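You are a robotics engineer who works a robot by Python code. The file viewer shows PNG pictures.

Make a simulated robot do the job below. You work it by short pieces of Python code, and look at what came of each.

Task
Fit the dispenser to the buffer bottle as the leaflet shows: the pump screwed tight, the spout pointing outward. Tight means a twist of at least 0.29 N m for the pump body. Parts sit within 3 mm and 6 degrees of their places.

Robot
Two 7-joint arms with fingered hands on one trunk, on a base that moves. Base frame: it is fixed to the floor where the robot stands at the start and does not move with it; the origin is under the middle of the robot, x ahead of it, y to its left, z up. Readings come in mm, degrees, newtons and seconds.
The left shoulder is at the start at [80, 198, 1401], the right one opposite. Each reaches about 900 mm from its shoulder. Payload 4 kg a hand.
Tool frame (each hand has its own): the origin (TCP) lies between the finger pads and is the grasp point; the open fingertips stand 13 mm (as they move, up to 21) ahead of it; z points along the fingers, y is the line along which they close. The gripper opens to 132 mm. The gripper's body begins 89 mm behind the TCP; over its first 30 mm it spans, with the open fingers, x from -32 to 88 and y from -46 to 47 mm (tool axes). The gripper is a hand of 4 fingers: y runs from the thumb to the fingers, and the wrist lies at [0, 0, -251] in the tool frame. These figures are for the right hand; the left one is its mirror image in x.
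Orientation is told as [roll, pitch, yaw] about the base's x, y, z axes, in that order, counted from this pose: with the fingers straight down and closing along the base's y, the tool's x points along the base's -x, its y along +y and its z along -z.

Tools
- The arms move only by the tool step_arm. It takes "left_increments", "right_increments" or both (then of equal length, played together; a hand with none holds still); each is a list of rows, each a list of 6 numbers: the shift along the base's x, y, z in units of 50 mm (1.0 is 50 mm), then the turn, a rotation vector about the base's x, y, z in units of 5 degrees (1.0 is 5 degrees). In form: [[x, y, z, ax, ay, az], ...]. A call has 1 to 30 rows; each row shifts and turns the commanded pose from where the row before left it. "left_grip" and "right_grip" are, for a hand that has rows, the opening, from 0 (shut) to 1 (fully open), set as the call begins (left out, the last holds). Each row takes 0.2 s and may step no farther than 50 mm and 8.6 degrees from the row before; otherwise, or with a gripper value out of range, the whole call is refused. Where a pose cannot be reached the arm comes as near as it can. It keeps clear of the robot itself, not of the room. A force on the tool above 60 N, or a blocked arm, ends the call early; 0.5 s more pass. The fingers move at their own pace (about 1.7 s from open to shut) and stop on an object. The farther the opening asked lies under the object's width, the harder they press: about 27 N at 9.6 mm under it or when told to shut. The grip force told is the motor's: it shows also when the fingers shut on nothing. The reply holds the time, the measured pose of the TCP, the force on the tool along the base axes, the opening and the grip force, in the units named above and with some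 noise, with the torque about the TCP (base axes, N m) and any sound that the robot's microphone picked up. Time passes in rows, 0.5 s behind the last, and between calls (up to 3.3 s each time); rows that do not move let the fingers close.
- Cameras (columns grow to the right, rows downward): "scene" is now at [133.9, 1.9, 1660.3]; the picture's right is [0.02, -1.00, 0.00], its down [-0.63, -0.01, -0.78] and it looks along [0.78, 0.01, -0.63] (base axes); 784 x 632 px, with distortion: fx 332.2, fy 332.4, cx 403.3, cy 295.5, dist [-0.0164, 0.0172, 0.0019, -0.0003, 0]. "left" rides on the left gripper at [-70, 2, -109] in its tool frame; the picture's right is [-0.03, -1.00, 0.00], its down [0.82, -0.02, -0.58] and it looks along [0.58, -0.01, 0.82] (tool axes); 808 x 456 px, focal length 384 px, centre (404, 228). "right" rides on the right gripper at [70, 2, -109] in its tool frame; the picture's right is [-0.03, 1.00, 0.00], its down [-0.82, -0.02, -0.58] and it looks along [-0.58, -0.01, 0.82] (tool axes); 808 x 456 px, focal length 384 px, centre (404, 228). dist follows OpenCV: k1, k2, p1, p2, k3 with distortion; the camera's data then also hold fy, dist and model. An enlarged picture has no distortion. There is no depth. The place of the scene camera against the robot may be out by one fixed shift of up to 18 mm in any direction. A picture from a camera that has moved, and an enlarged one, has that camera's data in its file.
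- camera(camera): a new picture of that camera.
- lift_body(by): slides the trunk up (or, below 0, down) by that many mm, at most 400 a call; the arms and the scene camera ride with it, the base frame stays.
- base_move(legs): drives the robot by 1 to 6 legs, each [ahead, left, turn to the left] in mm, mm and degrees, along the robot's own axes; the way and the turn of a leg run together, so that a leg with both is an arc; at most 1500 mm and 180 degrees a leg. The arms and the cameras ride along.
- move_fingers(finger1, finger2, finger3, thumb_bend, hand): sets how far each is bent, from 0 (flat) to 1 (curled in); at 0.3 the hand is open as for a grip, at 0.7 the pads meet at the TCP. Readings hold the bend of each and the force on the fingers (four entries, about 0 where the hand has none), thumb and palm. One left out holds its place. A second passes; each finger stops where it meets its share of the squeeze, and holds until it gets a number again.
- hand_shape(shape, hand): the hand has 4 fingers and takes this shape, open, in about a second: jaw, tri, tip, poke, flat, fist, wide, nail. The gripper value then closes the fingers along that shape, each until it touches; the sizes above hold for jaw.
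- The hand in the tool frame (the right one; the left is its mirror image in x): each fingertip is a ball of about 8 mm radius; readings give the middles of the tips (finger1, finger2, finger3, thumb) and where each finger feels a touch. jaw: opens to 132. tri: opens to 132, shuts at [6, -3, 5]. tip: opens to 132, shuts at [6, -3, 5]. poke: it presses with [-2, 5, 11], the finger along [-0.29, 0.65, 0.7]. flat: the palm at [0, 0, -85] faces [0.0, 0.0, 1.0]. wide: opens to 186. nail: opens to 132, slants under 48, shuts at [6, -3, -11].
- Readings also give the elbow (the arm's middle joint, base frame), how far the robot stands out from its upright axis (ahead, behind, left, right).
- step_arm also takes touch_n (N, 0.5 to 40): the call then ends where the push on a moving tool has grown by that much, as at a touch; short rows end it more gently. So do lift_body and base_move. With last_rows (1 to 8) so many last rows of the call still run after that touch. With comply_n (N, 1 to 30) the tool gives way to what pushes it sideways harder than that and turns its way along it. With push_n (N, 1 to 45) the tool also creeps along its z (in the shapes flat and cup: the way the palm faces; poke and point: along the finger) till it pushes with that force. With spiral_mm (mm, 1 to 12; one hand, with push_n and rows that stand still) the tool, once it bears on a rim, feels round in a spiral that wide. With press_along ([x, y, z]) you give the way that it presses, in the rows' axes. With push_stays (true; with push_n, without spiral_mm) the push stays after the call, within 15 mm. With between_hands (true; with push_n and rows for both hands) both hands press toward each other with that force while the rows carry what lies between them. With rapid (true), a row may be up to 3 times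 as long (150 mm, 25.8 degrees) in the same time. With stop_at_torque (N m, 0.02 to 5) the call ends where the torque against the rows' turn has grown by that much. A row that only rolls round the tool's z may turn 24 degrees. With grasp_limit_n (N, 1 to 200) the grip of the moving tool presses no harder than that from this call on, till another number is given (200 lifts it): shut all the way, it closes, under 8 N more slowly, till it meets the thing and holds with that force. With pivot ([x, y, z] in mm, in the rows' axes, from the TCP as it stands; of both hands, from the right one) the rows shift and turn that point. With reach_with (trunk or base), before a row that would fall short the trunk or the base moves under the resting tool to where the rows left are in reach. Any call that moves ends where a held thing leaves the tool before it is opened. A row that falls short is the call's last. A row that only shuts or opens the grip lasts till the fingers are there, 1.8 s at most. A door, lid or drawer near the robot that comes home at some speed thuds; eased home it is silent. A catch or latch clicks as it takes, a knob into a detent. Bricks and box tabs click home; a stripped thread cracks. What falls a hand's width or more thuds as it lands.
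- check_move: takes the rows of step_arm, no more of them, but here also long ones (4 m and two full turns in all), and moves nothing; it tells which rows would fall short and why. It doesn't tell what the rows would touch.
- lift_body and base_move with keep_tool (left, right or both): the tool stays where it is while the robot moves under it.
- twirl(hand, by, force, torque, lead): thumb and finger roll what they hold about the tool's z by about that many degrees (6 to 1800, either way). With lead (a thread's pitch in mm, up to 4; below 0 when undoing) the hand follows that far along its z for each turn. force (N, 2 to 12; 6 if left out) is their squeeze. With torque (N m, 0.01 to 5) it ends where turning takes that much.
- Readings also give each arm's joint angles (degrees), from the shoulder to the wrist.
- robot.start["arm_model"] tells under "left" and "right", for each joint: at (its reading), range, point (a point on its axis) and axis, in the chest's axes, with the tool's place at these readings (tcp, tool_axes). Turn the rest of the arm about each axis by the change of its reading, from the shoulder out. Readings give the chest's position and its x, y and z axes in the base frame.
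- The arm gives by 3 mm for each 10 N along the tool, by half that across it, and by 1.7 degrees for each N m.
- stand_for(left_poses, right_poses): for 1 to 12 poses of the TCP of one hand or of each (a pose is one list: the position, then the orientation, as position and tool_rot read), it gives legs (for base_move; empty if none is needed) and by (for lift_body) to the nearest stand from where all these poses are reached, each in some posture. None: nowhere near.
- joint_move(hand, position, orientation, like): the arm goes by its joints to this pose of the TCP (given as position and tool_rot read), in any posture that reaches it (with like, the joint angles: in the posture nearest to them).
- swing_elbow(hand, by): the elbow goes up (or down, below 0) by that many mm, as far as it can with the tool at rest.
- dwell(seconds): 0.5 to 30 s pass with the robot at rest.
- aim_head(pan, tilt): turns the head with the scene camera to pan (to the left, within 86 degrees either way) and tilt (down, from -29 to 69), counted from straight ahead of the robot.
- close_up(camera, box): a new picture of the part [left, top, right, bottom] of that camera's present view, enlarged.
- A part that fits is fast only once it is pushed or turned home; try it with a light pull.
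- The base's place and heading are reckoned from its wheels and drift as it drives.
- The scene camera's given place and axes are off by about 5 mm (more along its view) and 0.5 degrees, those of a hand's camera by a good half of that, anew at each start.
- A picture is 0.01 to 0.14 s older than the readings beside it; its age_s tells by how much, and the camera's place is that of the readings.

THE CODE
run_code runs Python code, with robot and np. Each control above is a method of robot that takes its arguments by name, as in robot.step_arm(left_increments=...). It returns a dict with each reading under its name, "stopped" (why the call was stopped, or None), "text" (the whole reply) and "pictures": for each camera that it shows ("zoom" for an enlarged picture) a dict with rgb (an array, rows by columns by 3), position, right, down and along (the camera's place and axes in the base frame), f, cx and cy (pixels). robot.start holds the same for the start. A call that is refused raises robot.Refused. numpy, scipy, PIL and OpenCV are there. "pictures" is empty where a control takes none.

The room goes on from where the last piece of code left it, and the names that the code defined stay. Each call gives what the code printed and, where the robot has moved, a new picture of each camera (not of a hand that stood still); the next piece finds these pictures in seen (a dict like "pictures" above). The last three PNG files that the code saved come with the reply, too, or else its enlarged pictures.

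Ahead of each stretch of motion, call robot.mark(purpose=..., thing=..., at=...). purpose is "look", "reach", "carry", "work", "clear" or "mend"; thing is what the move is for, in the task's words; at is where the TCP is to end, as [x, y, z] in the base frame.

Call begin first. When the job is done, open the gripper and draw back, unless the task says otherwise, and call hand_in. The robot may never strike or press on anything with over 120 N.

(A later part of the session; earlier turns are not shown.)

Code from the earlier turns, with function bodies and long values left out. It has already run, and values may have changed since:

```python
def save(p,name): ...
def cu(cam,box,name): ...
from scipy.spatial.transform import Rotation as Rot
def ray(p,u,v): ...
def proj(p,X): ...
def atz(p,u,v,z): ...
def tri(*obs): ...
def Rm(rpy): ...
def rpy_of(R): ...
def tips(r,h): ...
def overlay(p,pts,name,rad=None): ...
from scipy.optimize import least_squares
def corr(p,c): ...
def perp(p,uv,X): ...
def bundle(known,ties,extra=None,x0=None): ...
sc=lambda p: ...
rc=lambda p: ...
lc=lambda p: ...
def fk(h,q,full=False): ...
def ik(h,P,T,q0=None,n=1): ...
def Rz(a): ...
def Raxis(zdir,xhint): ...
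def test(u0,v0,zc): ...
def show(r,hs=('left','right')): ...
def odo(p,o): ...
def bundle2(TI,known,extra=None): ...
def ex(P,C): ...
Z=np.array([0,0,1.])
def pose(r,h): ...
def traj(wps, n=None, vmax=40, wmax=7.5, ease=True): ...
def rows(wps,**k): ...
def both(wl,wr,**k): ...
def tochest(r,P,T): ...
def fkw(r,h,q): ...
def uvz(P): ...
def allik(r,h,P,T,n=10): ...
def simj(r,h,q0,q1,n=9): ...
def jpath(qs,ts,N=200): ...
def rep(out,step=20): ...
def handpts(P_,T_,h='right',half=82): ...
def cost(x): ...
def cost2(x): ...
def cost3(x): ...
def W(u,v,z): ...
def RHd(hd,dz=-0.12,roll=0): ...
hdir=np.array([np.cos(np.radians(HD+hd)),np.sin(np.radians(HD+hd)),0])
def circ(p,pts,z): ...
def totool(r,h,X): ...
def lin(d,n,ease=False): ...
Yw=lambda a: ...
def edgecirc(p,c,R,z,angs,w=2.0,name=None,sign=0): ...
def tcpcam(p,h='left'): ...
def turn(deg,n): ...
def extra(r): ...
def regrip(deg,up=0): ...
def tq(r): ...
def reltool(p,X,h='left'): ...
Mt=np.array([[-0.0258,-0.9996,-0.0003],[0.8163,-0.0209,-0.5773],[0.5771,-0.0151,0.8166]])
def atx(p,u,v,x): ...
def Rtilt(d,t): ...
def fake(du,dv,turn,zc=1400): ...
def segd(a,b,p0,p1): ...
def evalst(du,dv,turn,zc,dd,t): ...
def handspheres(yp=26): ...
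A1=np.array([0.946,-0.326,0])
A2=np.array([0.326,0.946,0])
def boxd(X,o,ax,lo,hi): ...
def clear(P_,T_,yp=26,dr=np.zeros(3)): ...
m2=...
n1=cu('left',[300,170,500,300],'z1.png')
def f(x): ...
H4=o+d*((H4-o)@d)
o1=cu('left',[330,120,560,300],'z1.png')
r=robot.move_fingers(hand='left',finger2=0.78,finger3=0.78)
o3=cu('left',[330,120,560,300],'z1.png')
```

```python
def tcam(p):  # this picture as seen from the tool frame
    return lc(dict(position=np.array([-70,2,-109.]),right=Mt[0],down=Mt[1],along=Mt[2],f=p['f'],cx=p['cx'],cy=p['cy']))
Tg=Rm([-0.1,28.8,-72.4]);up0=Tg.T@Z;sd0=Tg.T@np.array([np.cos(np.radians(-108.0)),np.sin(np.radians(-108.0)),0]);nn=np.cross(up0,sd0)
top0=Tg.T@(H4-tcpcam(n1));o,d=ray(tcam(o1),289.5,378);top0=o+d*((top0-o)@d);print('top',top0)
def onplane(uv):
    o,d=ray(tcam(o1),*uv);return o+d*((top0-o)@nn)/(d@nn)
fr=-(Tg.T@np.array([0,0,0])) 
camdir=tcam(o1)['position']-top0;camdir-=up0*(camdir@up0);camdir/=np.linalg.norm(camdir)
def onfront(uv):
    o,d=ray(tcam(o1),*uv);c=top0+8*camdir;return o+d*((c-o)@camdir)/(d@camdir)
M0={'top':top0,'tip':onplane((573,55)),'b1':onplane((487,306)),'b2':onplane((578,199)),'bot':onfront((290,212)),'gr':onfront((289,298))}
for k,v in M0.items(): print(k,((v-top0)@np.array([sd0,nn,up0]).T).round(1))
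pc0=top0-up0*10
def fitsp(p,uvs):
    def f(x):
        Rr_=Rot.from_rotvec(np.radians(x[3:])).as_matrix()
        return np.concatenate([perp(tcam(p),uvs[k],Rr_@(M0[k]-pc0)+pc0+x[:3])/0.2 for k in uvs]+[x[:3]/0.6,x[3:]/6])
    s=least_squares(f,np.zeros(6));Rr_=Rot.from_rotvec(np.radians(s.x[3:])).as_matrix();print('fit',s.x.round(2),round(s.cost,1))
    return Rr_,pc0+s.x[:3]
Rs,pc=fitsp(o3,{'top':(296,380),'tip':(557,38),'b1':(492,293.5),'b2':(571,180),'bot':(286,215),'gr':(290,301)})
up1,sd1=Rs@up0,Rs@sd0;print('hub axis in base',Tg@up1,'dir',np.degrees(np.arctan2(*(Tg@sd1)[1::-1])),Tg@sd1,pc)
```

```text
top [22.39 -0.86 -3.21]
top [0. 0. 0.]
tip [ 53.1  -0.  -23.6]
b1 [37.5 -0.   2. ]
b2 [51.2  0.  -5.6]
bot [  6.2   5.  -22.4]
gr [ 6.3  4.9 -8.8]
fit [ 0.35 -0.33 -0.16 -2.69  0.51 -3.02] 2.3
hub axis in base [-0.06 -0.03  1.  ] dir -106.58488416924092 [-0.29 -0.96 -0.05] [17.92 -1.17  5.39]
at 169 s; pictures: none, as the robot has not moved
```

```python
ODIR=37.0
def Rfor(up,sd,hdg):
    sd=sd-up*(sd@up);sd/=np.linalg.norm(sd);o=np.array([np.cos(np.radians(hdg)),np.sin(np.radians(hdg)),0])
    return np.array([o,np.cross(Z,o),Z]).T@np.array([sd,np.cross(up,sd),up])
Rq=Rfor(up1,sd1,ODIR);HB=pc-14*up1;NIP=np.array([736.4,27.6,980.0]);print(rpy_of(Rq))
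Ph=NIP+Z*12-Rq@HB
P0=np.array([898.6,81.8,833.6]);T0=Tg
def atp(p,R_): return (np.array(p,float)-R_@pc,R_)
wl=[(P0+Z*4,T0),(P0+Z*4-T0[:,2]*45,T0),(P0+Z*25-T0[:,2]*105,Rtilt(-66,27)),atp([880,52,1000],Rtilt(-30,22)),atp([845,55,1025],Rtilt(20,23)),atp([790,45,1025],Rtilt(60,27)),(Ph+Z*6+[12,5,0],Rq),(Ph,Rq)]
rl,pp,rrr=traj(wl,vmax=26,wmax=7.5);q=np.array(r['left_joint angles'])
SP=np.array([Rs@(M0[k]-pc0)+pc for k in('tip','b1','b2')]+[HB])
for P_,T_ in zip(pp,rrr.as_matrix()):
    c=clear(P_,T_,yp=13,dr=np.array([0,2,0]));X=P_+SP@T_.T
    sh=boxd(X,np.array([891.5,100.3,0]),[A1,A2,Z],[-141,-37.5,922],[-19.5,24,928]).min()-8
    e,q=ik('left',*tochest(r,P_,T_),q0=q)
    print(P_.round(),{k:c[k] for k in('shelf','tray','barrel','body','block')},'spout-shelf',round(sh),round(e),q.round())
rl=lin([0,0,4],1)+rl;print(len(rl));print(robot.check_move(left_increments=rl[:30])['text'])
```

```text
[-4.41 28.17 69.19]
[899.  82. 838.] {'shelf': 12, 'tray': 28, 'barrel': 89, 'body': 78, 'block': 109} spout-shelf 65 0 [  -8.   36.   11.   28.  122.  122. -166.]
[901.  75. 850.] {'shelf': 13, 'tray': 27, 'barrel': 89, 'body': 78, 'block': 104} spout-shelf 56 0 [  -9.   36.   12.   28.  121.  124. -167.]
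[904.  64. 872.] {'shelf': 13, 'tray': 35, 'barrel': 91, 'body': 80, 'block': 94} spout-shelf 44 0 [ -10.   37.   13.   29.  118.  130. -170.]
[908.  53. 896.] {'shelf': 15, 'tray': 54, 'barrel': 95, 'body': 84, 'block': 86} spout-shelf 42 0 [ -10.   37.   18.   27.  116.  134. -172.]
[912.  41. 922.] {'shelf': 25, 'tray': 79, 'barrel': 102, 'body': 91, 'block': 84} spout-shelf 39 0 [ -10.   37.   24.   21.  115.  136. -172.]
[914.  34. 945.] {'shelf': 38, 'tray': 102, 'barrel': 107, 'body': 96, 'block': 88} spout-shelf 42 0 [ -10.   37.   29.   17.  114.  139. -172.]
[914.  34. 959.] {'shelf': 46, 'tray': 116, 'barrel': 114, 'body': 103, 'block': 96} spout-shelf 45 0 [  -9.   37.   32.   19.  112.  144. -172.]
[911.  35. 971.] {'shelf': 53, 'tray': 128, 'barrel': 122, 'body': 111, 'block': 105} spout-shelf 47 0 [  -8.   35.   33.   22.  109.  151. -172.]
[907.  38. 981.] {'shelf': 59, 'tray': 139, 'barrel': 129, 'body': 118, 'block': 114} spout-shelf 50 0 [  -6.   32.   37.   24.  105.  159. -172.]
[903.  40. 990.] {'shelf': 64, 'tray': 147, 'barrel': 136, 'body': 126, 'block': 121} spout-shelf 53 0 [  -5.   29.   42.   24.  104.  163. -170.]
[898.  43. 996.] {'shelf': 67, 'tray': 155, 'barrel': 143, 'body': 134, 'block': 119} spout-shelf 56 0 [  -4.   25.   48.   23.  106.  164. -164.]
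[ 894.   45. 1002.] {'shelf': 70, 'tray': 161, 'barrel': 142, 'body': 139, 'block': 118} spout-shelf 59 0 [  -2.   22.   53.   21.  108.  164. -157.]
[ 890.   49. 1007.] {'shelf': 74, 'tray': 166, 'barrel': 141, 'body': 138, 'block': 117} spout-shelf 62 0 [  -1.   20.   57.   19.  111.  164. -150.]
[ 886.   52. 1012.] {'shelf': 78, 'tray': 171, 'barrel': 139, 'body': 137, 'block': 116} spout-shelf 66 0 [   0.   17.   62.   18.  114.  164. -144.]
[ 881.   56. 1016.] {'shelf': 81, 'tray': 175, 'barrel': 137, 'body': 136, 'block': 115} spout-shelf 70 0 [   2.   14.   66.   18.  116.  164. -137.]
[ 876.   59. 1020.] {'shelf': 85, 'tray': 178, 'barrel': 134, 'body': 134, 'block': 113} spout-shelf 73 0 [   3.   10.   70.   19.  118.  164. -130.]
[ 870.   61. 1022.] {'shelf': 87, 'tray': 181, 'barrel': 131, 'body': 132, 'block': 111} spout-shelf 75 0 [   4.    6.   73.   22.  121.  164. -123.]
[ 864.   62. 1023.] {'shelf': 86, 'tray': 182, 'barrel': 127, 'body': 129, 'block': 107} spout-shelf 77 0 [   5.    1.   75.   26.  123.  164. -116.]
[ 856.   62. 1023.] {'shelf': 85, 'tray': 182, 'barrel': 119, 'body': 121, 'block': 100} spout-shelf 78 0 [   6.   -3.   75.   32.  126.  164. -108.]
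[ 847.   62. 1023.] {'shelf': 83, 'tray': 183, 'barrel': 109, 'body': 113, 'block': 92} spout-shelf 80 0 [   7.   -8.   75.   39.  128.  164. -100.]
[ 836.   62. 1023.] {'shelf': 83, 'tray': 184, 'barrel': 98, 'body': 103, 'block': 83} spout-shelf 79 0 [  8. -12.  74.  47. 131. 164. -92.]
[ 824.   62. 1022.] {'shelf': 82, 'tray': 185, 'barrel': 85, 'body': 93, 'block': 74} spout-shelf 76 0 [  8. -17.  71.  57. 133. 164. -84.]
[ 810.   62. 1022.] {'shelf': 83, 'tray': 186, 'barrel': 72, 'body': 83, 'block': 66} spout-shelf 76 0 [  8. -20.  66.  69. 135. 164. -75.]
[ 793.   61. 1021.] {'shelf': 85, 'tray': 187, 'barrel': 57, 'body': 71, 'block': 57} spout-shelf 75 0 [  8. -21.  57.  83. 137. 164. -67.]
[ 769.   55. 1014.] {'shelf': 85, 'tray': 183, 'barrel': 34, 'body': 50, 'block': 42} spout-shelf 71 0 [  6. -21.  42. 101. 143. 157. -52.]
[ 750.   49. 1007.] {'shelf': 81, 'tray': 176, 'barrel': 16, 'body': 35, 'block': 34} spout-shelf 68 0 [  4. -25.  40. 107. 152. 145. -38.]
[ 741.   45. 1002.] {'shelf': 80, 'tray': 171, 'barrel': 9, 'body': 28, 'block': 29} spout-shelf 67 0 [  2. -26.  39. 108. 153. 143. -35.]
27
every row is in reach
left fingertips at the last pose, as now bent (base frame): [[659.0, 92.0, 991.0], [724.0, 30.0, 1004.0], [749.0, 21.0, 1005.0], [840.0, 31.0, 1006.0]]
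at 169 s; pictures: scene
```

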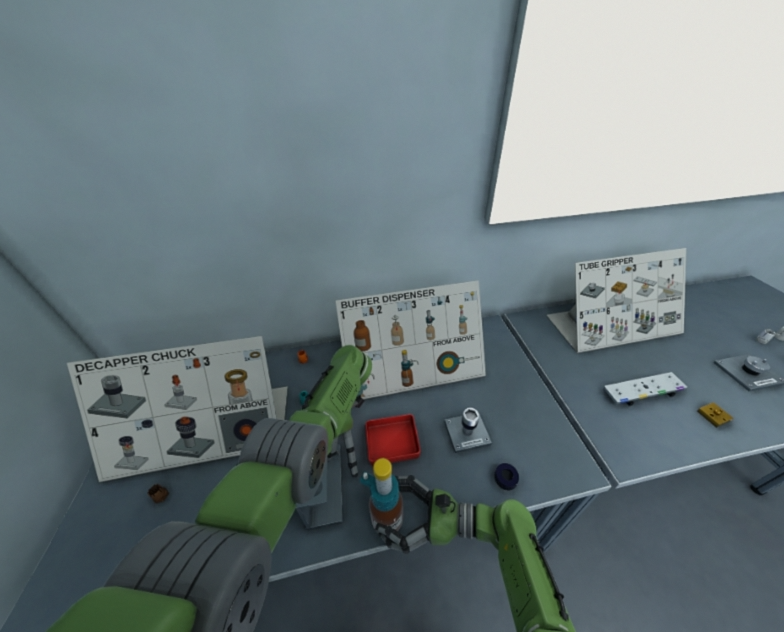

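```python
pin0=P0+T0@pc
wl=[(P0+Z*4,T0),atp(pin0+Z*4-T0[:,2]*45,Rtilt(-68,28)),atp(pin0+Z*25-T0[:,2]*105+[8,4,0],Rtilt(-54,23)),atp([885,56,1000],Rtilt(-22,15)),atp([845,55,1022],Rtilt(22,17)),atp([792,45,1022],Rtilt(58,25)),(Ph+Z*6+[14,5,0],Rq),(Ph,Rq)]
rl,pp,rrr=traj(wl,vmax=26,wmax=7.5);q=np.array(r['left_joint angles']);mins={};qs=[]
for P_,T_ in zip(pp,rrr.as_matrix()):
    c=clear(P_,T_,yp=13,dr=np.array([0,2,0]));X=P_+SP@T_.T
    c['spout']=round(boxd(X,np.array([891.5,100.3,0]),[A1,A2,Z],[-141,-37.5,922],[-19.5,24,928]).min()-8)
    for k in c: mins[k]=min(mins.get(k,999),c[k])
    e,q=ik('left',*tochest(r,P_,T_),q0=q);qs.append(q)
print(mins,np.min(qs,0).round(),np.max(qs,0).round())
rl=lin([0,0,4],1)+rl;t_=robot.check_move(left_increments=rl)['text'];print(len(rl),t_)
if 'every row' in t_ and min(mins.values())>=8:
    r=robot.step_arm(left_increments=rl);show(r);print(r['left_finger forces'],Ph,rpy_of(Rq));extra(r)
    p1=cu('left',[330,120,560,300],'z1.png');p2=cu('scene',[335,440,415,520],'z2.png');print(tcpcam(p1))
```

```text
{'shelf': 12, 'wall': 19, 'plate': 24, 'table': 24, 'tray': 26, 'barrel': 9, 'body': 28, 'block': 29, 'spout': 44} [  -9.  -26.   11.   28.  106.  122. -170.] [  7.  39.  74. 108. 153. 164. -35.]
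25 every row is in reach
left fingertips at the last pose, as now bent (base frame): [[659.0, 92.0, 991.0], [724.0, 31.0, 1004.0], [749.0, 22.0, 1005.0], [840.0, 31.0, 1005.0]]
t 174.6 stopped: None
left [741.8, 44.3, 1002.4] [-4.4, 28.3, 68.9] F [-0.2, 0.0, -0.5] T [0.05, -0.02, -0.01] gap 176.6 gf 7.1 q [2.1, -30.3, 46.0, 102.6, 156.8, 137.6, -33.5]
right [702.6, 1.3, 851.9] [-1.3, 83.0, -129.4] F [-0.8, 0.5, 0.5] T [-0.06, -0.02, 0.01] gap 61.0 gf 27.2 q [2.8, -8.6, 15.5, 50.2, 117.0, -97.5, -2.6]
[0.1, 7.4, 7.6, 0.1, 0.0, 0.1] [ 741.42   45.26 1002.2 ] [-4.41 28.17 69.19]
["left joints allow a turn about the tool's z of: [140.0, -210.0]", 'stops so far: 2']
[ 740.2    45.1  1003.25]
at 175 s; pictures: scene, left, z1.png, z2.png
```

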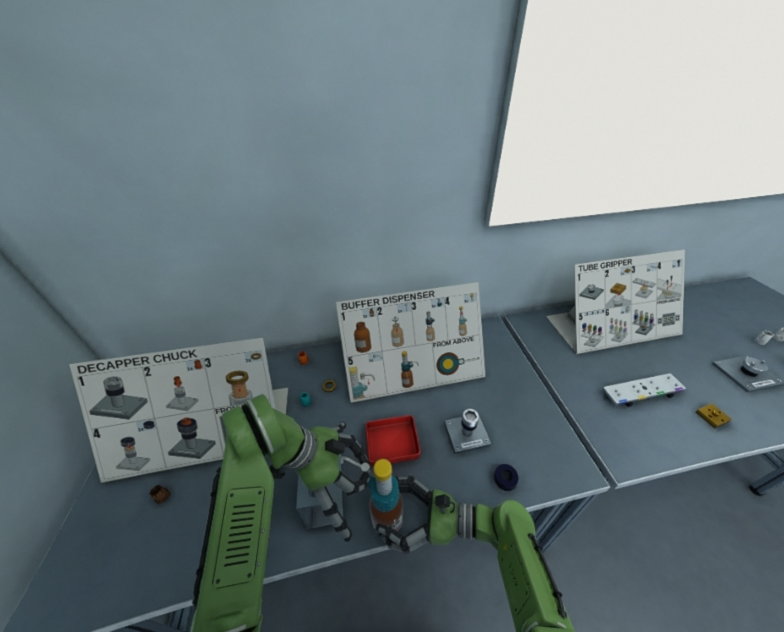

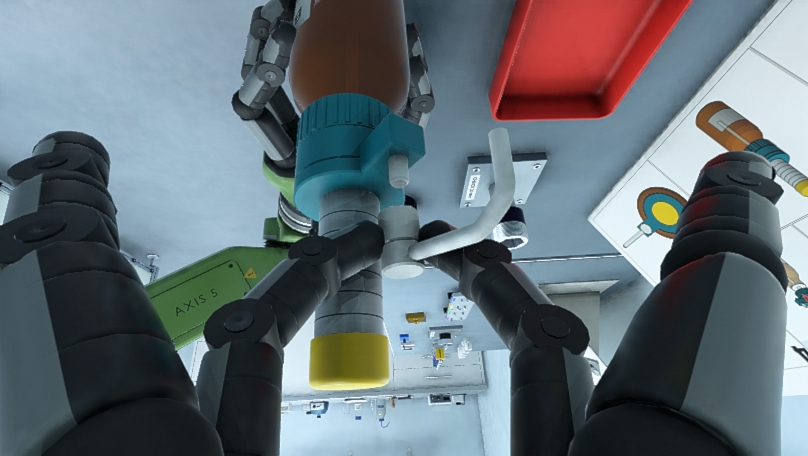

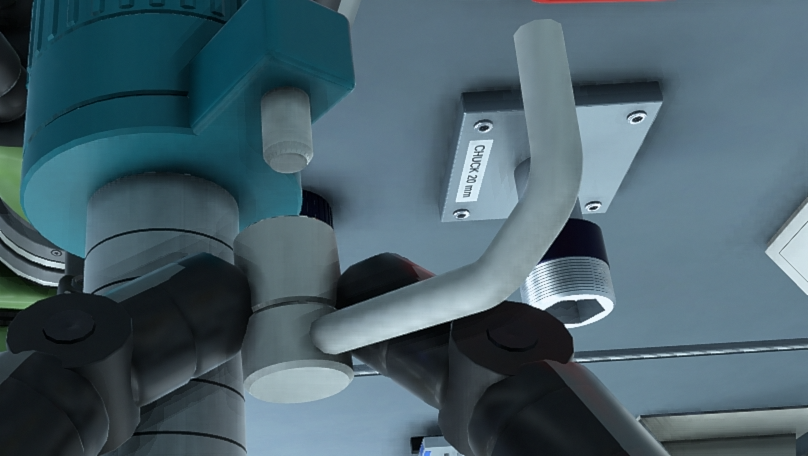

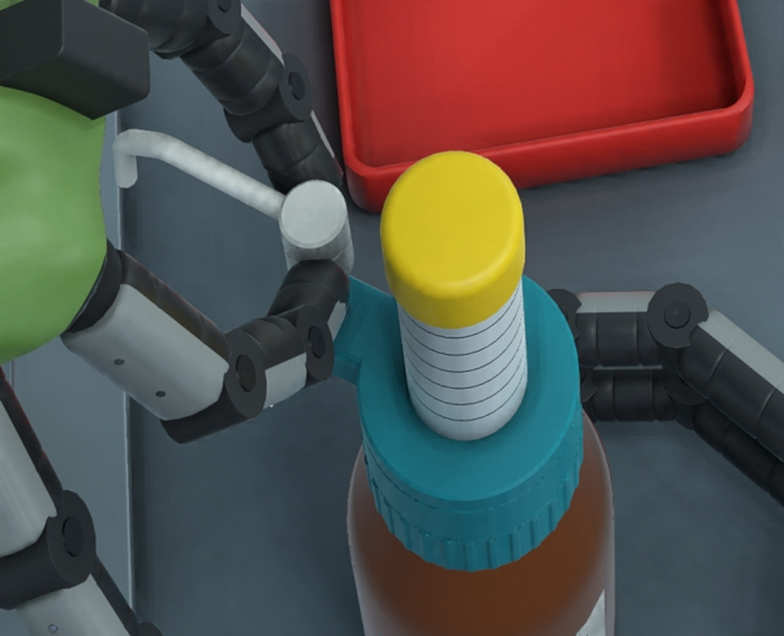

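```python
rd18=r;L18=seen['left']
Rs,pc=fitsp(p1,{'top':(299,382),'tip':(540,27),'b1':(487,284),'b2':(556,171),'bot':(284,216),'gr':(290,302)})
up1,sd1=Rs@up0,Rs@sd0;T_=pose(r,'left')[1];print('axis',T_@up1,'dir',np.degrees(np.arctan2(*(T_@sd1)[1::-1])),pc)
ht=tri((lc(p1),299,382),(sc(p2),314,214));print('hub top tri',ht,'from fit',tcpcam(p1)+T_@(pc+10*up1))
print('tip tri',tri((lc(p1),540,27),(sc(p2),127,179)),'from fit',tcpcam(p1)+T_@(Rs@(M0['tip']-pc0)+pc))
# knob top in both scene pictures, to carry the nipple over
ka=edgecirc(sc(m2),(703,7),16,1047,np.r_[np.arange(-120,60,8)],w=4,name='z1.png');kb=edgecirc(sc(p2),(703,7),16,1047,np.r_[np.arange(-120,60,8)],w=4,name='z2.png');print(ka,kb)
nm_=atz(sc(m2),510,289,980)+[*(kb[0]-ka[0]),0];uvn=proj(sc(p2),nm_);print(nm_,uvn)
nt=tri((lc(p1),288,160),(sc(p2),*uvn));print('nipple top',nt)
print('barrel base',tri((lc(p1),162,215),(sc(p2),467,380)))
print('block',[atz(lc(p1),*uv,nt[0][2]-14) for uv in [(194,133),(292,66),(354,85)]])
```

```text
fit [ 0.6  -0.61 -0.1  -2.61  0.8  -5.87] 8.5
axis [0.02 0.   1.  ] dir 39.24407446161044 [18.17 -1.45  5.45]
hub top tri (array([ 735.5,   29.4, 1017.9]), [0.4, 0.4]) from fit [ 735.52   27.17 1017.18]
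tip tri (array([775.5,  63.8, 994.7]), [0.3, 0.3]) from fit [776.02  60.69 992.5 ]
(array([705.14,   6.8 ]), 16.0, 0.04) (array([705.87,   6.73]), 16.09, 0.03)
[736.38  30.96 980.  ] [317.81 282.2 ]
nipple top (array([736. ,  30.9, 982. ]), [0.5, 0.5])
barrel base (array([703. ,   6.8, 971.3]), [1.1, 1.1])
block [array([717.89,  23.79, 968.  ]), array([739.19,  34.8 , 968.  ]), array([747.06,  26.54, 968.  ])]
at 175 s; pictures: z1.png, z2.png
```

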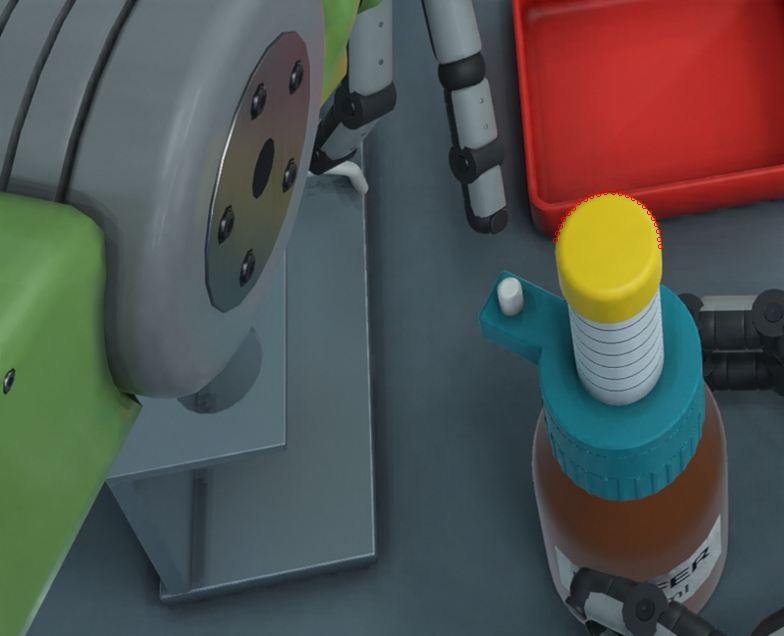

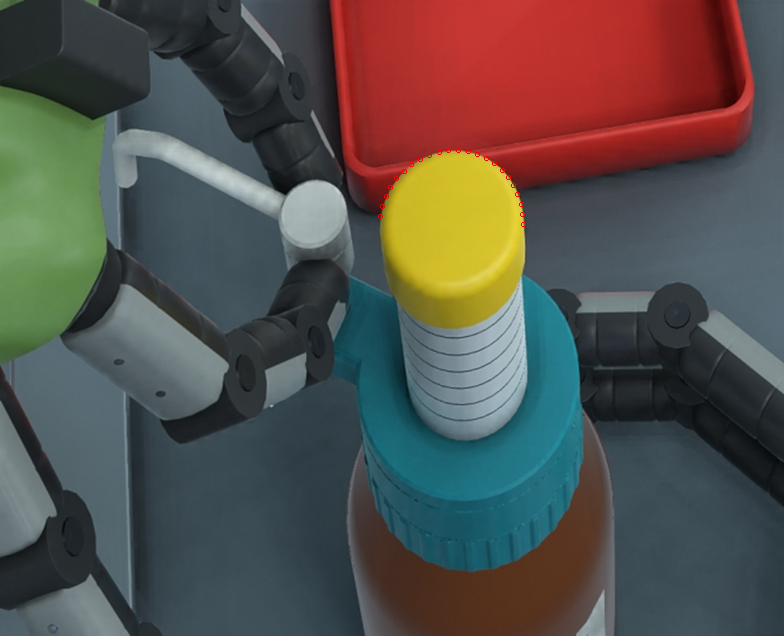

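```python
HB=pc-14*up1;piv=T_@HB
row=np.array([1.05/50,1.3/50,-9/50,0,-1.1/5,-3.6/5])/3
r=robot.step_arm(left_increments=[row.tolist()]*3,pivot=piv.tolist(),touch_n=2.5);show(r,['left']);print(r['left_finger forces'])
q1_=cu('left',[330,120,560,300],'z1.png');q2_=cu('scene',[335,440,415,520],'z2.png');q3_=cu('left',[365,165,435,235],'z3.png')
```

```text
t 176.2 stopped: None
left [743.5, 44.7, 993.4] [-5.5, 27.9, 65.1] F [0.4, -0.6, -0.1] T [0.02, 0.03, 0.0] gap 176.6 gf 7.4 q [2.5, -29.7, 45.2, 101.0, 157.6, 136.5, -37.2]
[0.0, 7.5, 7.6, 0.0, 0.1, 0.0]
at 176 s; pictures: scene, left, z1.png, z2.png, z3.png
```

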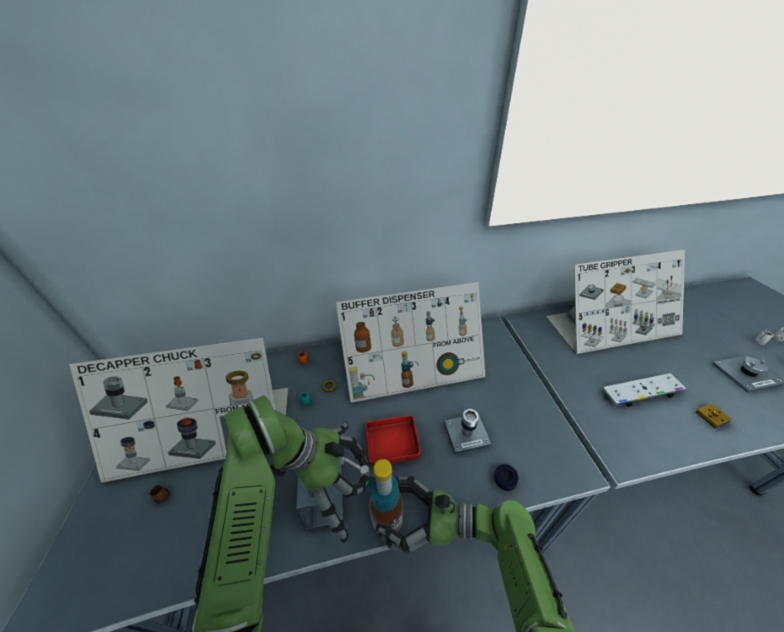

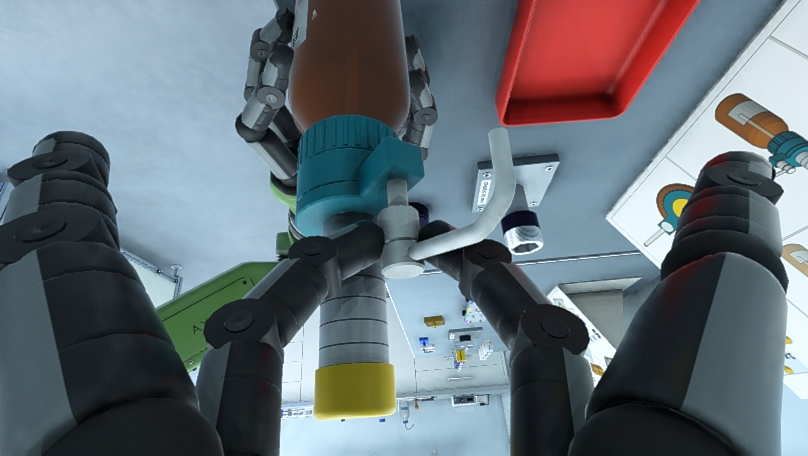

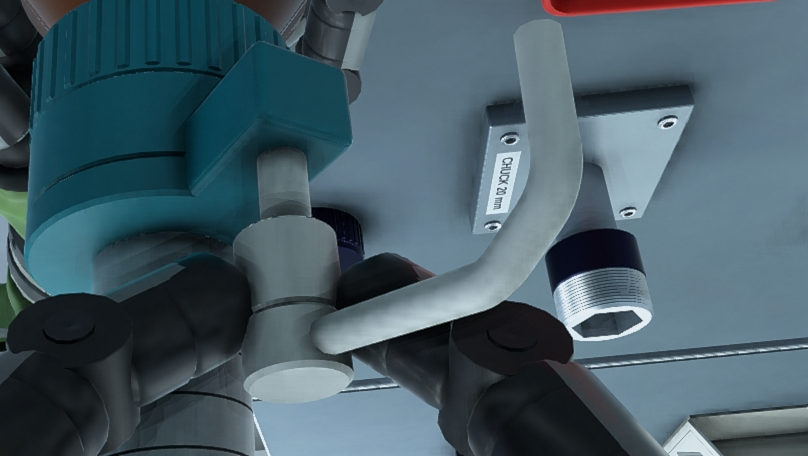

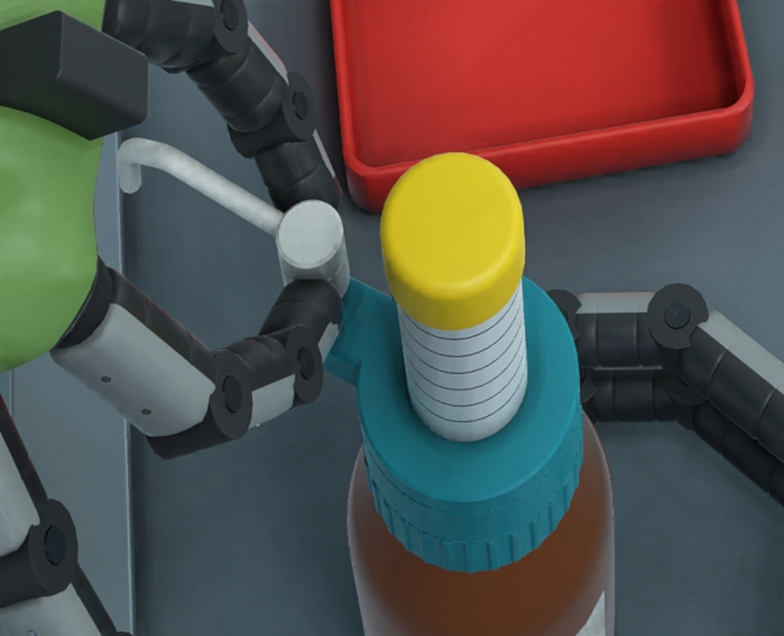

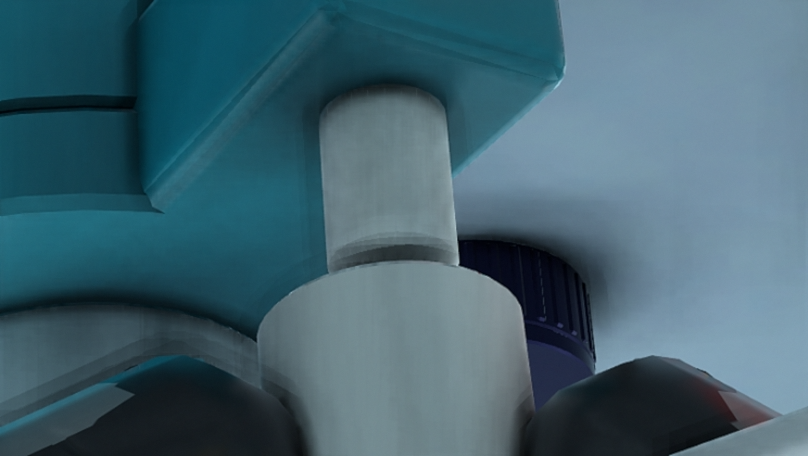

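```python
robot.mark(purpose='work',thing='spout (push it onto the outlet)',at=[743.5,44.7,976.0])
r=robot.step_arm(left_increments=lin([0.3,-0.1,-1.5],1)+lin([0,0,-19.5],13),touch_n=3);show(r);print(r['left_finger forces']);extra(r)
q4_=cu('left',[330,120,560,300],'z1.png');q5_=cu('scene',[335,440,415,520],'z2.png');q6_=cu('left',[365,175,435,245],'z3.png')
```

```text
t 179.3 stopped: stopped in row 13 (left hand): the force on the tool changed by as much as was asked; the commanded pose now lies on the row's line, as far along as the tool got
left [744.2, 44.4, 976.6] [-5.5, 27.9, 65.1] F [-0.2, 0.9, -0.2] T [-0.03, -0.01, -0.02] gap 176.6 gf 8.4 q [2.5, -29.0, 42.8, 100.4, 159.8, 132.9, -35.9]
right [702.5, 1.2, 852.0] [-2.0, 83.0, -130.2] F [-0.3, 0.1, 0.0] T [-0.02, 0.02, -0.01] gap 60.9 gf 27.2 q [2.8, -8.7, 15.5, 50.2, 117.0, -97.5, -2.5]
heard snap
[0.1, 8.6, 8.1, 0.0, 0.1, 0.1]
["left joints allow a turn about the tool's z of: [130.0, -210.0]", 'heard: snap', 'stops so far: 2', "stopped in row 13 (left hand): the force on the tool changed by as much as was asked; the commanded pose now lies on the row's line, as far along as the tool got"]
at 179 s; pictures: scene, left, z1.png, z2.png, z3.png
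```

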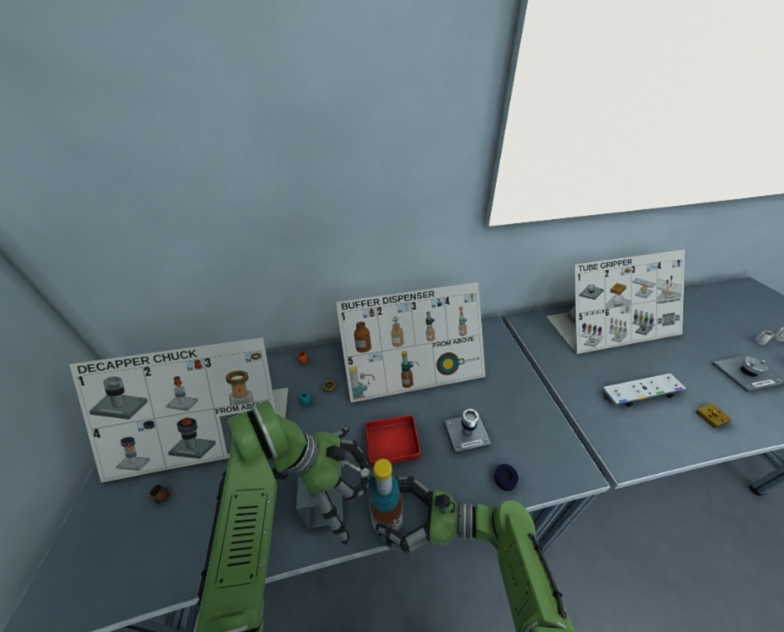

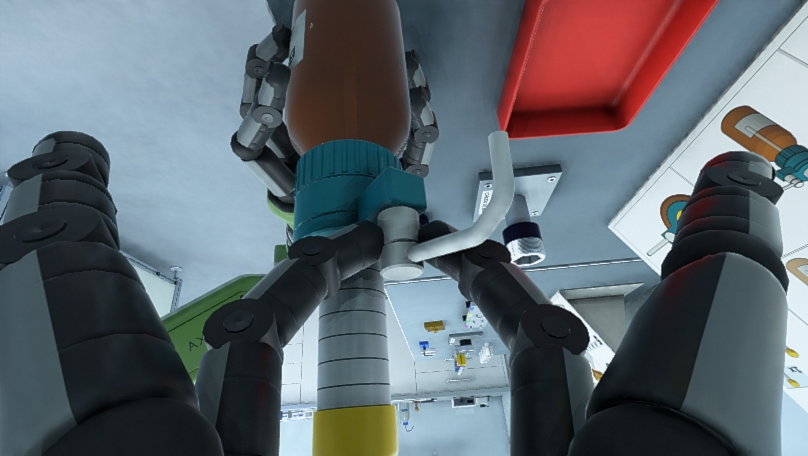

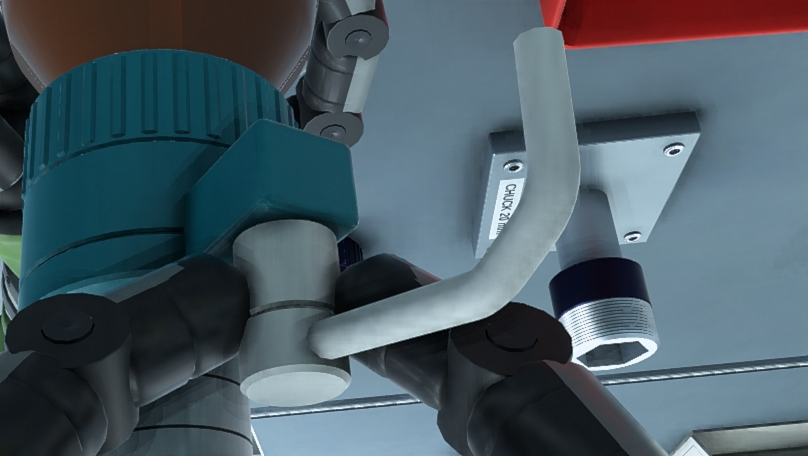

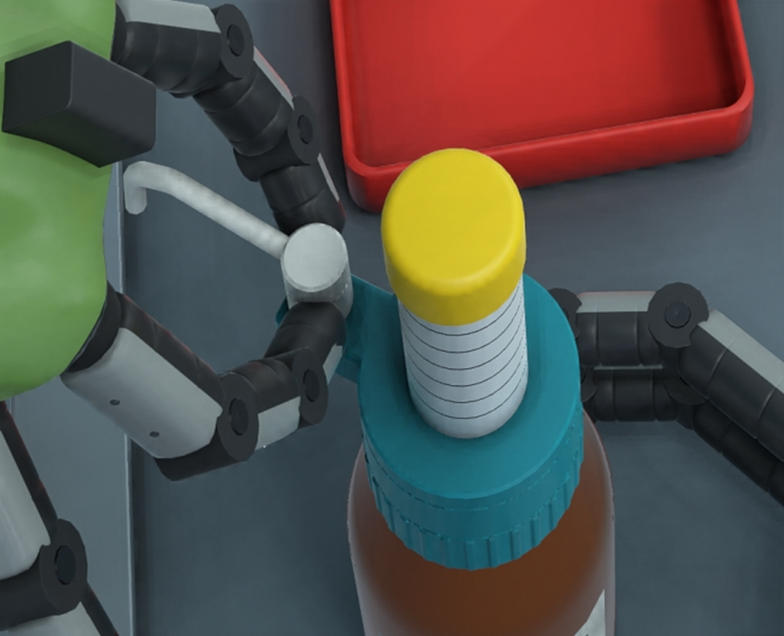

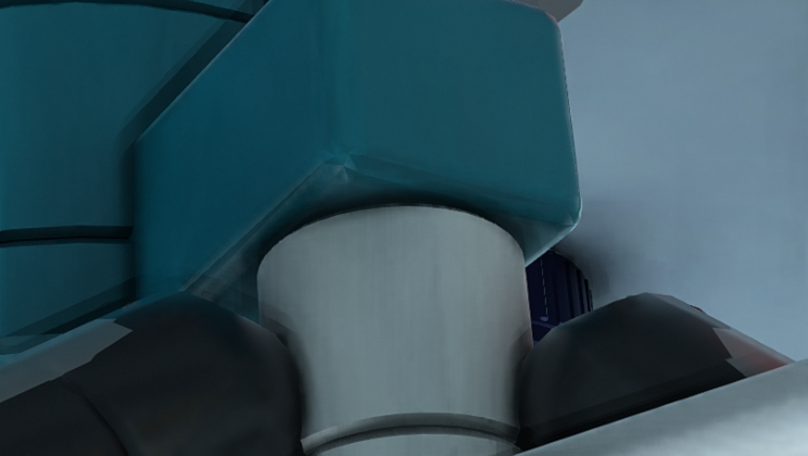

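```python
ht=tri((lc(q4_),296,384),(sc(q5_),314,258));tp=tri((lc(q4_),539,36),(sc(q5_),136,205));print(ht,tp)
v=tp[0]-ht[0];print('spout',np.degrees(np.arctan2(v[1],v[0])),np.linalg.norm(v[:2]),v[2])
kc=edgecirc(sc(q5_),(704,7),16,1049,np.r_[np.arange(-120,60,8)],w=4);print('knob',kc)
bb=atz(sc(q5_),468,378,ht[0][2]-24+3);v=ht[0]-bb;print('barrel base',bb,'outlet',np.degrees(np.arctan2(v[1],v[0])),np.linalg.norm(v[:2]))
z0=r['left_position'][2]
r=robot.step_arm(left_increments=lin([0,0,2.0],4)+[[0]*6]*3,touch_n=2.5);show(r);print(r.get('left_mean force'),r['left_finger forces']);extra(r)
q7_=cu('left',[365,175,435,245],'z3.png')
```

```text
(array([737.3,  30.5, 992.4]), [0.6, 0.6]) (array([779.9,  62.6, 970.8]), [0.5, 0.5])
spout 36.998796819861816 53.340134982956336 -21.600000000000023
knob (array([705.41,   6.67]), 16.01, 0.03)
barrel base [702.17   7.18 971.4 ] outlet 33.58282675197912 42.16247805317197
t 180.8 stopped: stopped in row 5 (left hand): the force on the tool changed by as much as was asked; the commanded pose now lies on the row's line, as far along as the tool got
left [743.4, 44.4, 979.5] [-5.3, 27.9, 65.1] F [-0.2, -0.9, -1.6] T [0.05, -0.02, -0.02] gap 176.6 gf 8.2 q [2.4, -29.0, 42.9, 100.4, 159.6, 133.1, -35.9]
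right [702.6, 1.4, 852.1] [-2.4, 83.0, -130.4] F [0.2, 0.4, -0.4] T [0.0, 0.05, 0.0] gap 60.9 gf 26.8 q [2.8, -8.7, 15.5, 50.2, 117.1, -97.5, -2.5]
None [0.0, 8.3, 7.6, 0.0, 0.1, 0.1]
["left joints allow a turn about the tool's z of: [130.0, -210.0]", 'stops so far: 2', "stopped in row 5 (left hand): the force on the tool changed by as much as was asked; the commanded pose now lies on the row's line, as far along as the tool got"]
at 181 s; pictures: scene, z3.png
```

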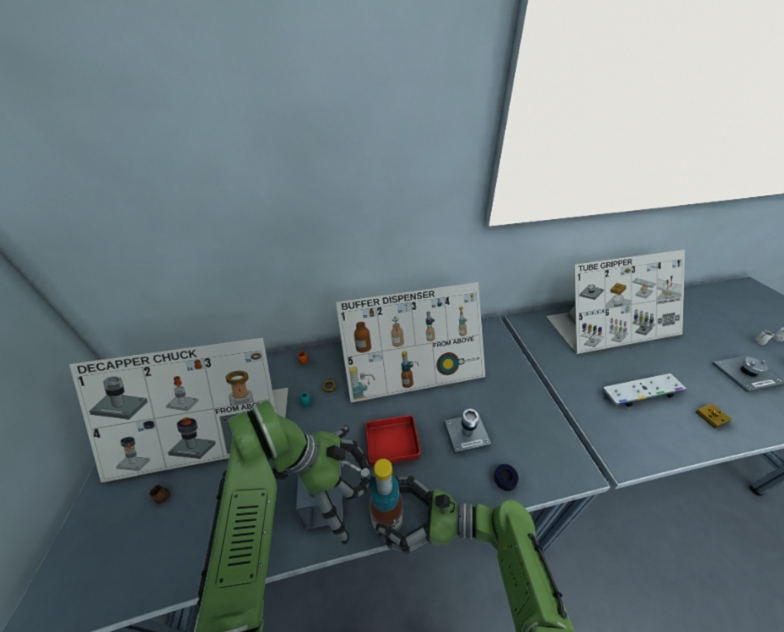

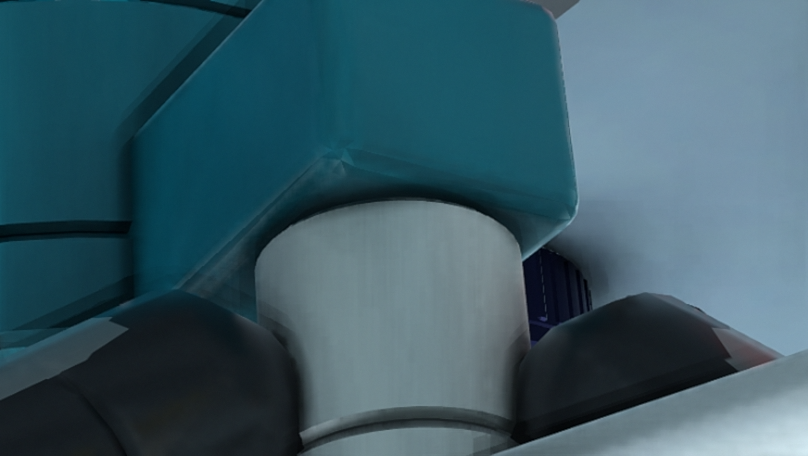

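```python
def hd_(a_,b_): v=np.array(b_)-np.array(a_);return round(float(np.degrees(np.arctan2(v[1],v[0]))),1)
zb=ht[0][2]-24
print('block side (left cam)',hd_(atz(lc(q7_),185,290,zb),atz(lc(q7_),342,157,zb)),'end',hd_(atz(lc(q7_),342,157,zb),atz(lc(q7_),578,213,zb))+90)
Rs2,pc2=fitsp(q4_,{'top':(296,384),'tip':(539,36),'b1':(484,291),'b2':(554,178),'bot':(284,220),'gr':(289,305)});T_=Rm([-5.5,27.9,65.1]);print('spout fit',hd_([0,0],T_@Rs2@sd0),T_@Rs2@up0)
print('block edges (scene m2)',hd_(atz(sc(m2),541,348,968),atz(sc(m2),480,315,968)),hd_(atz(sc(m2),562,297,968),atz(sc(m2),503,270,968)))
print('nipple-barrel (scene m2)',hd_(atz(sc(m2),617,352,971),atz(sc(m2),510,289,982)))
print('spout (scene q5)',hd_(atz(sc(q5_),314,258,992.4),atz(sc(q5_),158,176,995)),hd_(atz(sc(q5_),283,247,988.5),atz(sc(q5_),172,183,994)))
s_=cu('scene',[345,452,400,497],'z1.png')
```

```text
block side (left cam) 34.3 end 38.8
fit [ 1.24 -0.41  0.   -1.97  0.81 -5.41] 9.5
Traceback (most recent call last):
  File "code89", line 5, in <module>
    Rs2,pc2=fitsp(q4_,{'top':(296,384),'tip':(539,36),'b1':(484,291),'b2':(554,178),'bot':(284,220),'gr':(289,305)});T_=Rm([-5.5,27.9,65.1]);print('spout fit',hd_([0,0],T_@Rs2@sd0),T_@Rs2@up0)
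                                                                                                                                                               ~~~^^^^^^^^^^^^^^^^^^
  File "code89", line 2, in hd_
    def hd_(a_,b_): v=np.array(b_)-np.array(a_);return round(float(np.degrees(np.arctan2(v[1],v[0]))),1)
                      ~~~~~~~~~~~~^~~~~~~~~~~~~
ValueError: operands could not be broadcast together with shapes (3,) (2,)
at 181 s; pictures: none, as the robot has not moved
```

```python
print('spout fit',hd_([0,0,0],T_@Rs2@sd0),T_@Rs2@up0)
print('block edges (scene m2)',hd_(atz(sc(m2),541,348,968),atz(sc(m2),480,315,968)),hd_(atz(sc(m2),562,297,968),atz(sc(m2),503,270,968)))
print('nipple-barrel (scene m2)',hd_(atz(sc(m2),617,352,971),atz(sc(m2),510,289,982)))
print('spout (scene q5)',hd_(atz(sc(q5_),314,258,992.4),atz(sc(q5_),158,176,995)),hd_(atz(sc(q5_),283,247,988.5),atz(sc(q5_),172,183,994)))
s_=cu('scene',[345,452,400,497],'z1.png')
```

```text
spout fit 35.9 [-0.01  0.01  1.  ]
block edges (scene m2) 35.3 38.3
nipple-barrel (scene m2) 38.2
spout (scene q5) 36.6 36.8
at 181 s; pictures: z1.png
```

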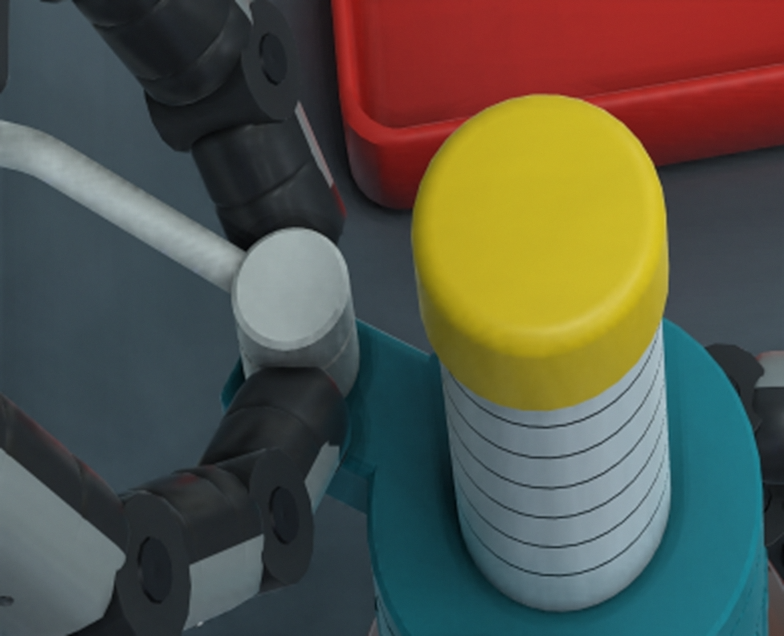

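```python
P0,T0=pose(r,'left');Pe=P0-T0[:,2]*150+[0,25,0]
robot.mark(purpose='clear',thing='spout',at=[float(x) for x in Pe])
r=robot.move_fingers(hand='left',finger2=0.59,finger3=0.59);print(r['left_fingertips'],r['left_finger forces'],r['stopped']);extra(r)
if max(r['left_finger forces'])<0.5:
    rl=lin(-T0[:,2]*75,6,True)
    t_=robot.check_move(left_increments=rl+lin(-T0[:,2]*45+[0,25,0],7))['text'];print(t_)
    r=robot.step_arm(left_increments=rl);show(r)
    u_1=cu('left',[290,0,520,260],'z1.png');u_2=cu('scene',[335,440,415,535],'z2.png')
```

```text
[[-17.0, 94.4, -5.2], [18.3, 25.3, 5.7], [17.8, -25.8, 4.7], [-18.6, -96.3, -8.1]] [0.1, 0.0, 0.0, 0.1, 0.0, 0.0] None
['stops so far: 2']
left hand would fall short: row 10, 11, 12, 13 (row 10: the arm would meet the robot's body; short by 6.0 mm and 0.0 degrees; no clear posture reaches the last pose from here; it does with the base 71.0 mm ahead and 71.0 to the left; it does with the tool turned by [-6.0, -12.0, 7.0] degrees about the base axes; with reach_with the robot looks for a place from which the rows are in reach)
left fingertips at the last pose, as now bent (base frame): [[678.0, 178.0, 1072.0], [726.0, 118.0, 1086.0], [774.0, 99.0, 1090.0], [855.0, 106.0, 1090.0]]
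t 183.4 stopped: None
left [754.3, 80.0, 1043.4] [-5.4, 27.9, 65.1] F [-0.2, 0.4, 0.2] T [-0.01, 0.0, 0.01] gap 175.9 gf 0.1 q [9.7, -35.7, 61.0, 97.8, 144.5, 156.3, -55.2]
right [702.5, 1.3, 851.9] [-1.3, 83.0, -129.5] F [-0.1, 0.0, -0.2] T [-0.06, -0.03, 0.02] gap 61.0 gf 27.0 q [2.8, -9.7, 15.9, 52.4, 116.8, -97.6, -1.1]
at 183 s; pictures: scene, left, z1.png, z2.png
```

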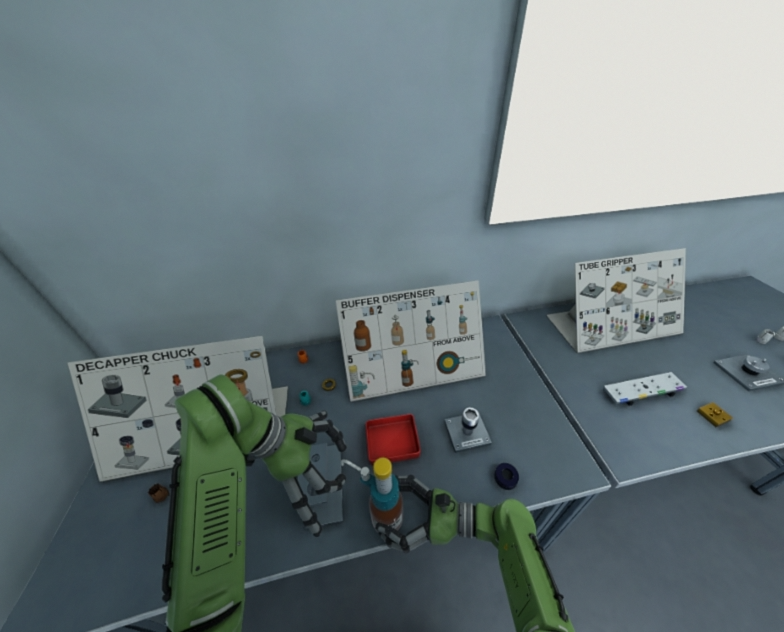

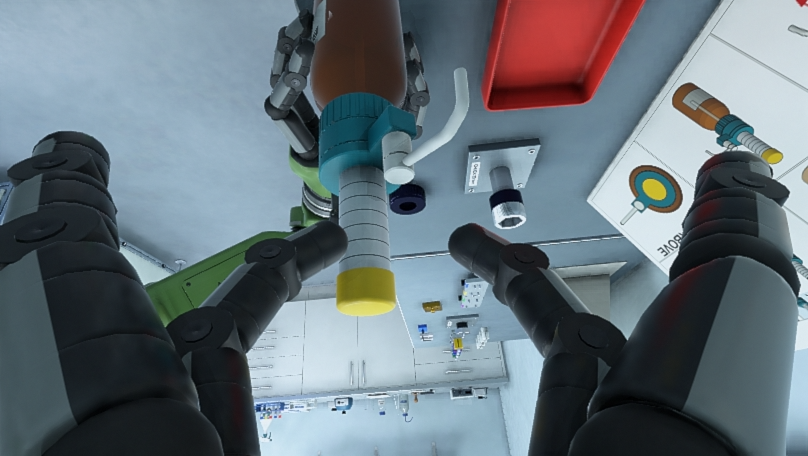

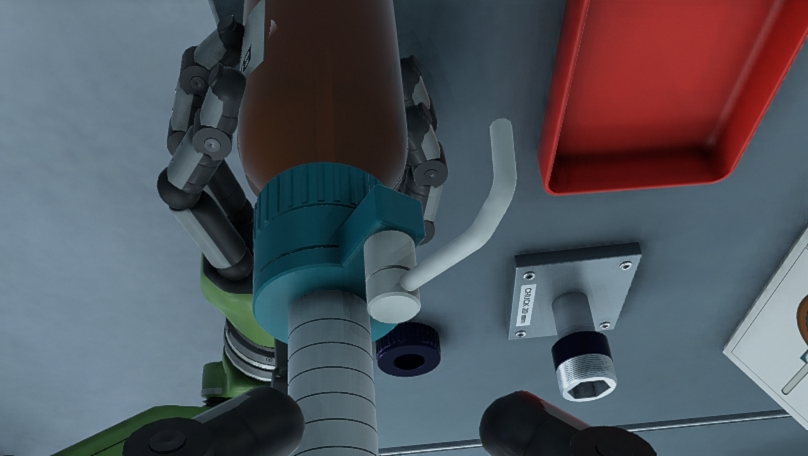

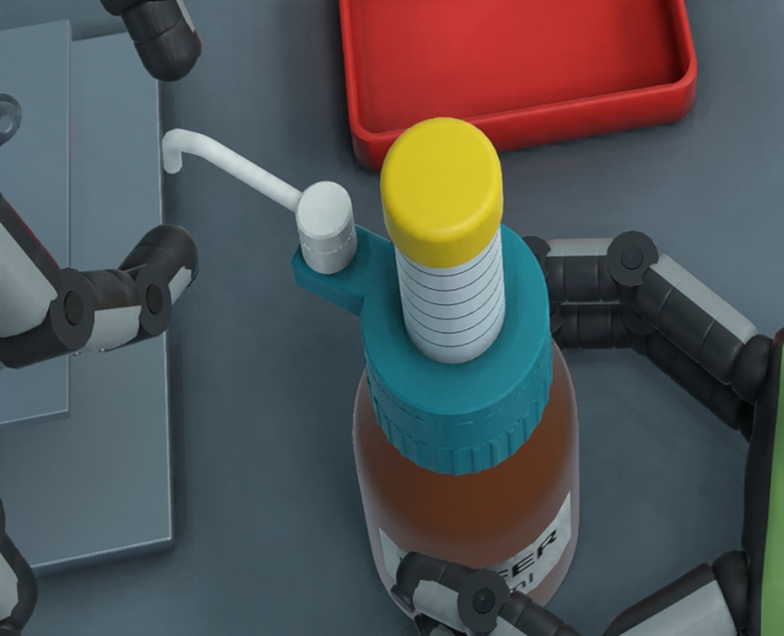

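```python
ht=tri((lc(u_1),394,306),(sc(u_2),325,209));tp=tri((lc(u_1),501,127),(sc(u_2),172,165));bb=tri((lc(u_1),328,312),(sc(u_2),455,311));print(ht,tp,bb,hd_(ht[0],tp[0]),hd_(bb[0],ht[0]))
rr=[[0]*6]*3+lin(-hdir*125+Z*20,7,True)
rl=lin([65,65,20],10,True)
t_=robot.check_move(left_increments=rl,right_increments=rr)['text'];print(t_)
if 'every row' in t_:
    robot.mark(purpose='clear',thing='buffer bottle',at=[float(x) for x in (pose(r,'right')[0]-hdir*125+Z*20)])
    r=robot.step_arm(left_increments=rl,right_increments=rr,left_grip=1.0,right_grip=1.0,grasp_limit_n=200);show(r);extra(r);print(r['left_finger forces'],r['right_finger forces'])
    e_1=cu('scene',[335,440,425,545],'z1.png');e_2=cu('left',[250,0,480,260],'z2.png');e_3=cu('right',[300,0,530,220],'z3.png')
```

```text
(array([736.7,  30.5, 994.1]), [1.0, 1.0]) (array([778.9,  63. , 974.2]), [1.3, 1.3]) (array([703.3,   6.4, 971. ]), [1.5, 1.5]) 37.6 35.8
every row is in reach
left fingertips at the last pose, as now bent (base frame): [[739.0, 197.0, 1052.0], [786.0, 138.0, 1066.0], [835.0, 118.0, 1070.0], [915.0, 126.0, 1070.0]]
right fingertips at the last pose, as now bent (base frame): [[660.0, -116.0, 889.0], [657.0, -120.0, 853.0], [596.0, -73.0, 854.0], [599.0, -69.0, 890.0]]
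t 185.7 stopped: None
left [819.5, 144.5, 1065.8] [-5.4, 27.9, 65.1] F [0.7, -0.6, 0.8] T [-0.01, 0.0, -0.02] gap 132.1 gf 0.0 q [24.1, -37.0, 82.3, 71.9, 139.8, 161.9, -75.7]
right [627.1, -98.4, 872.0] [-1.9, 83.0, -130.1] F [-0.8, -0.1, 0.8] T [-0.03, -0.01, 0.01] gap 131.3 gf 0.0 q [28.7, -8.7, 15.9, 55.1, 121.8, -131.0, 16.8]
["left joints allow a turn about the tool's z of: [30.0, -250.0]", "right joints allow a turn about the tool's z of: [170.0, -190.0]", 'stops so far: 2']
[0.1, 0.1, 0.0, 0.1, 0.0, 0.0] [0.0, 0.0, 0.1, 0.0, 0.1, 0.1]
at 186 s; pictures: scene, right, left, z1.png, z2.png, z3.png
```

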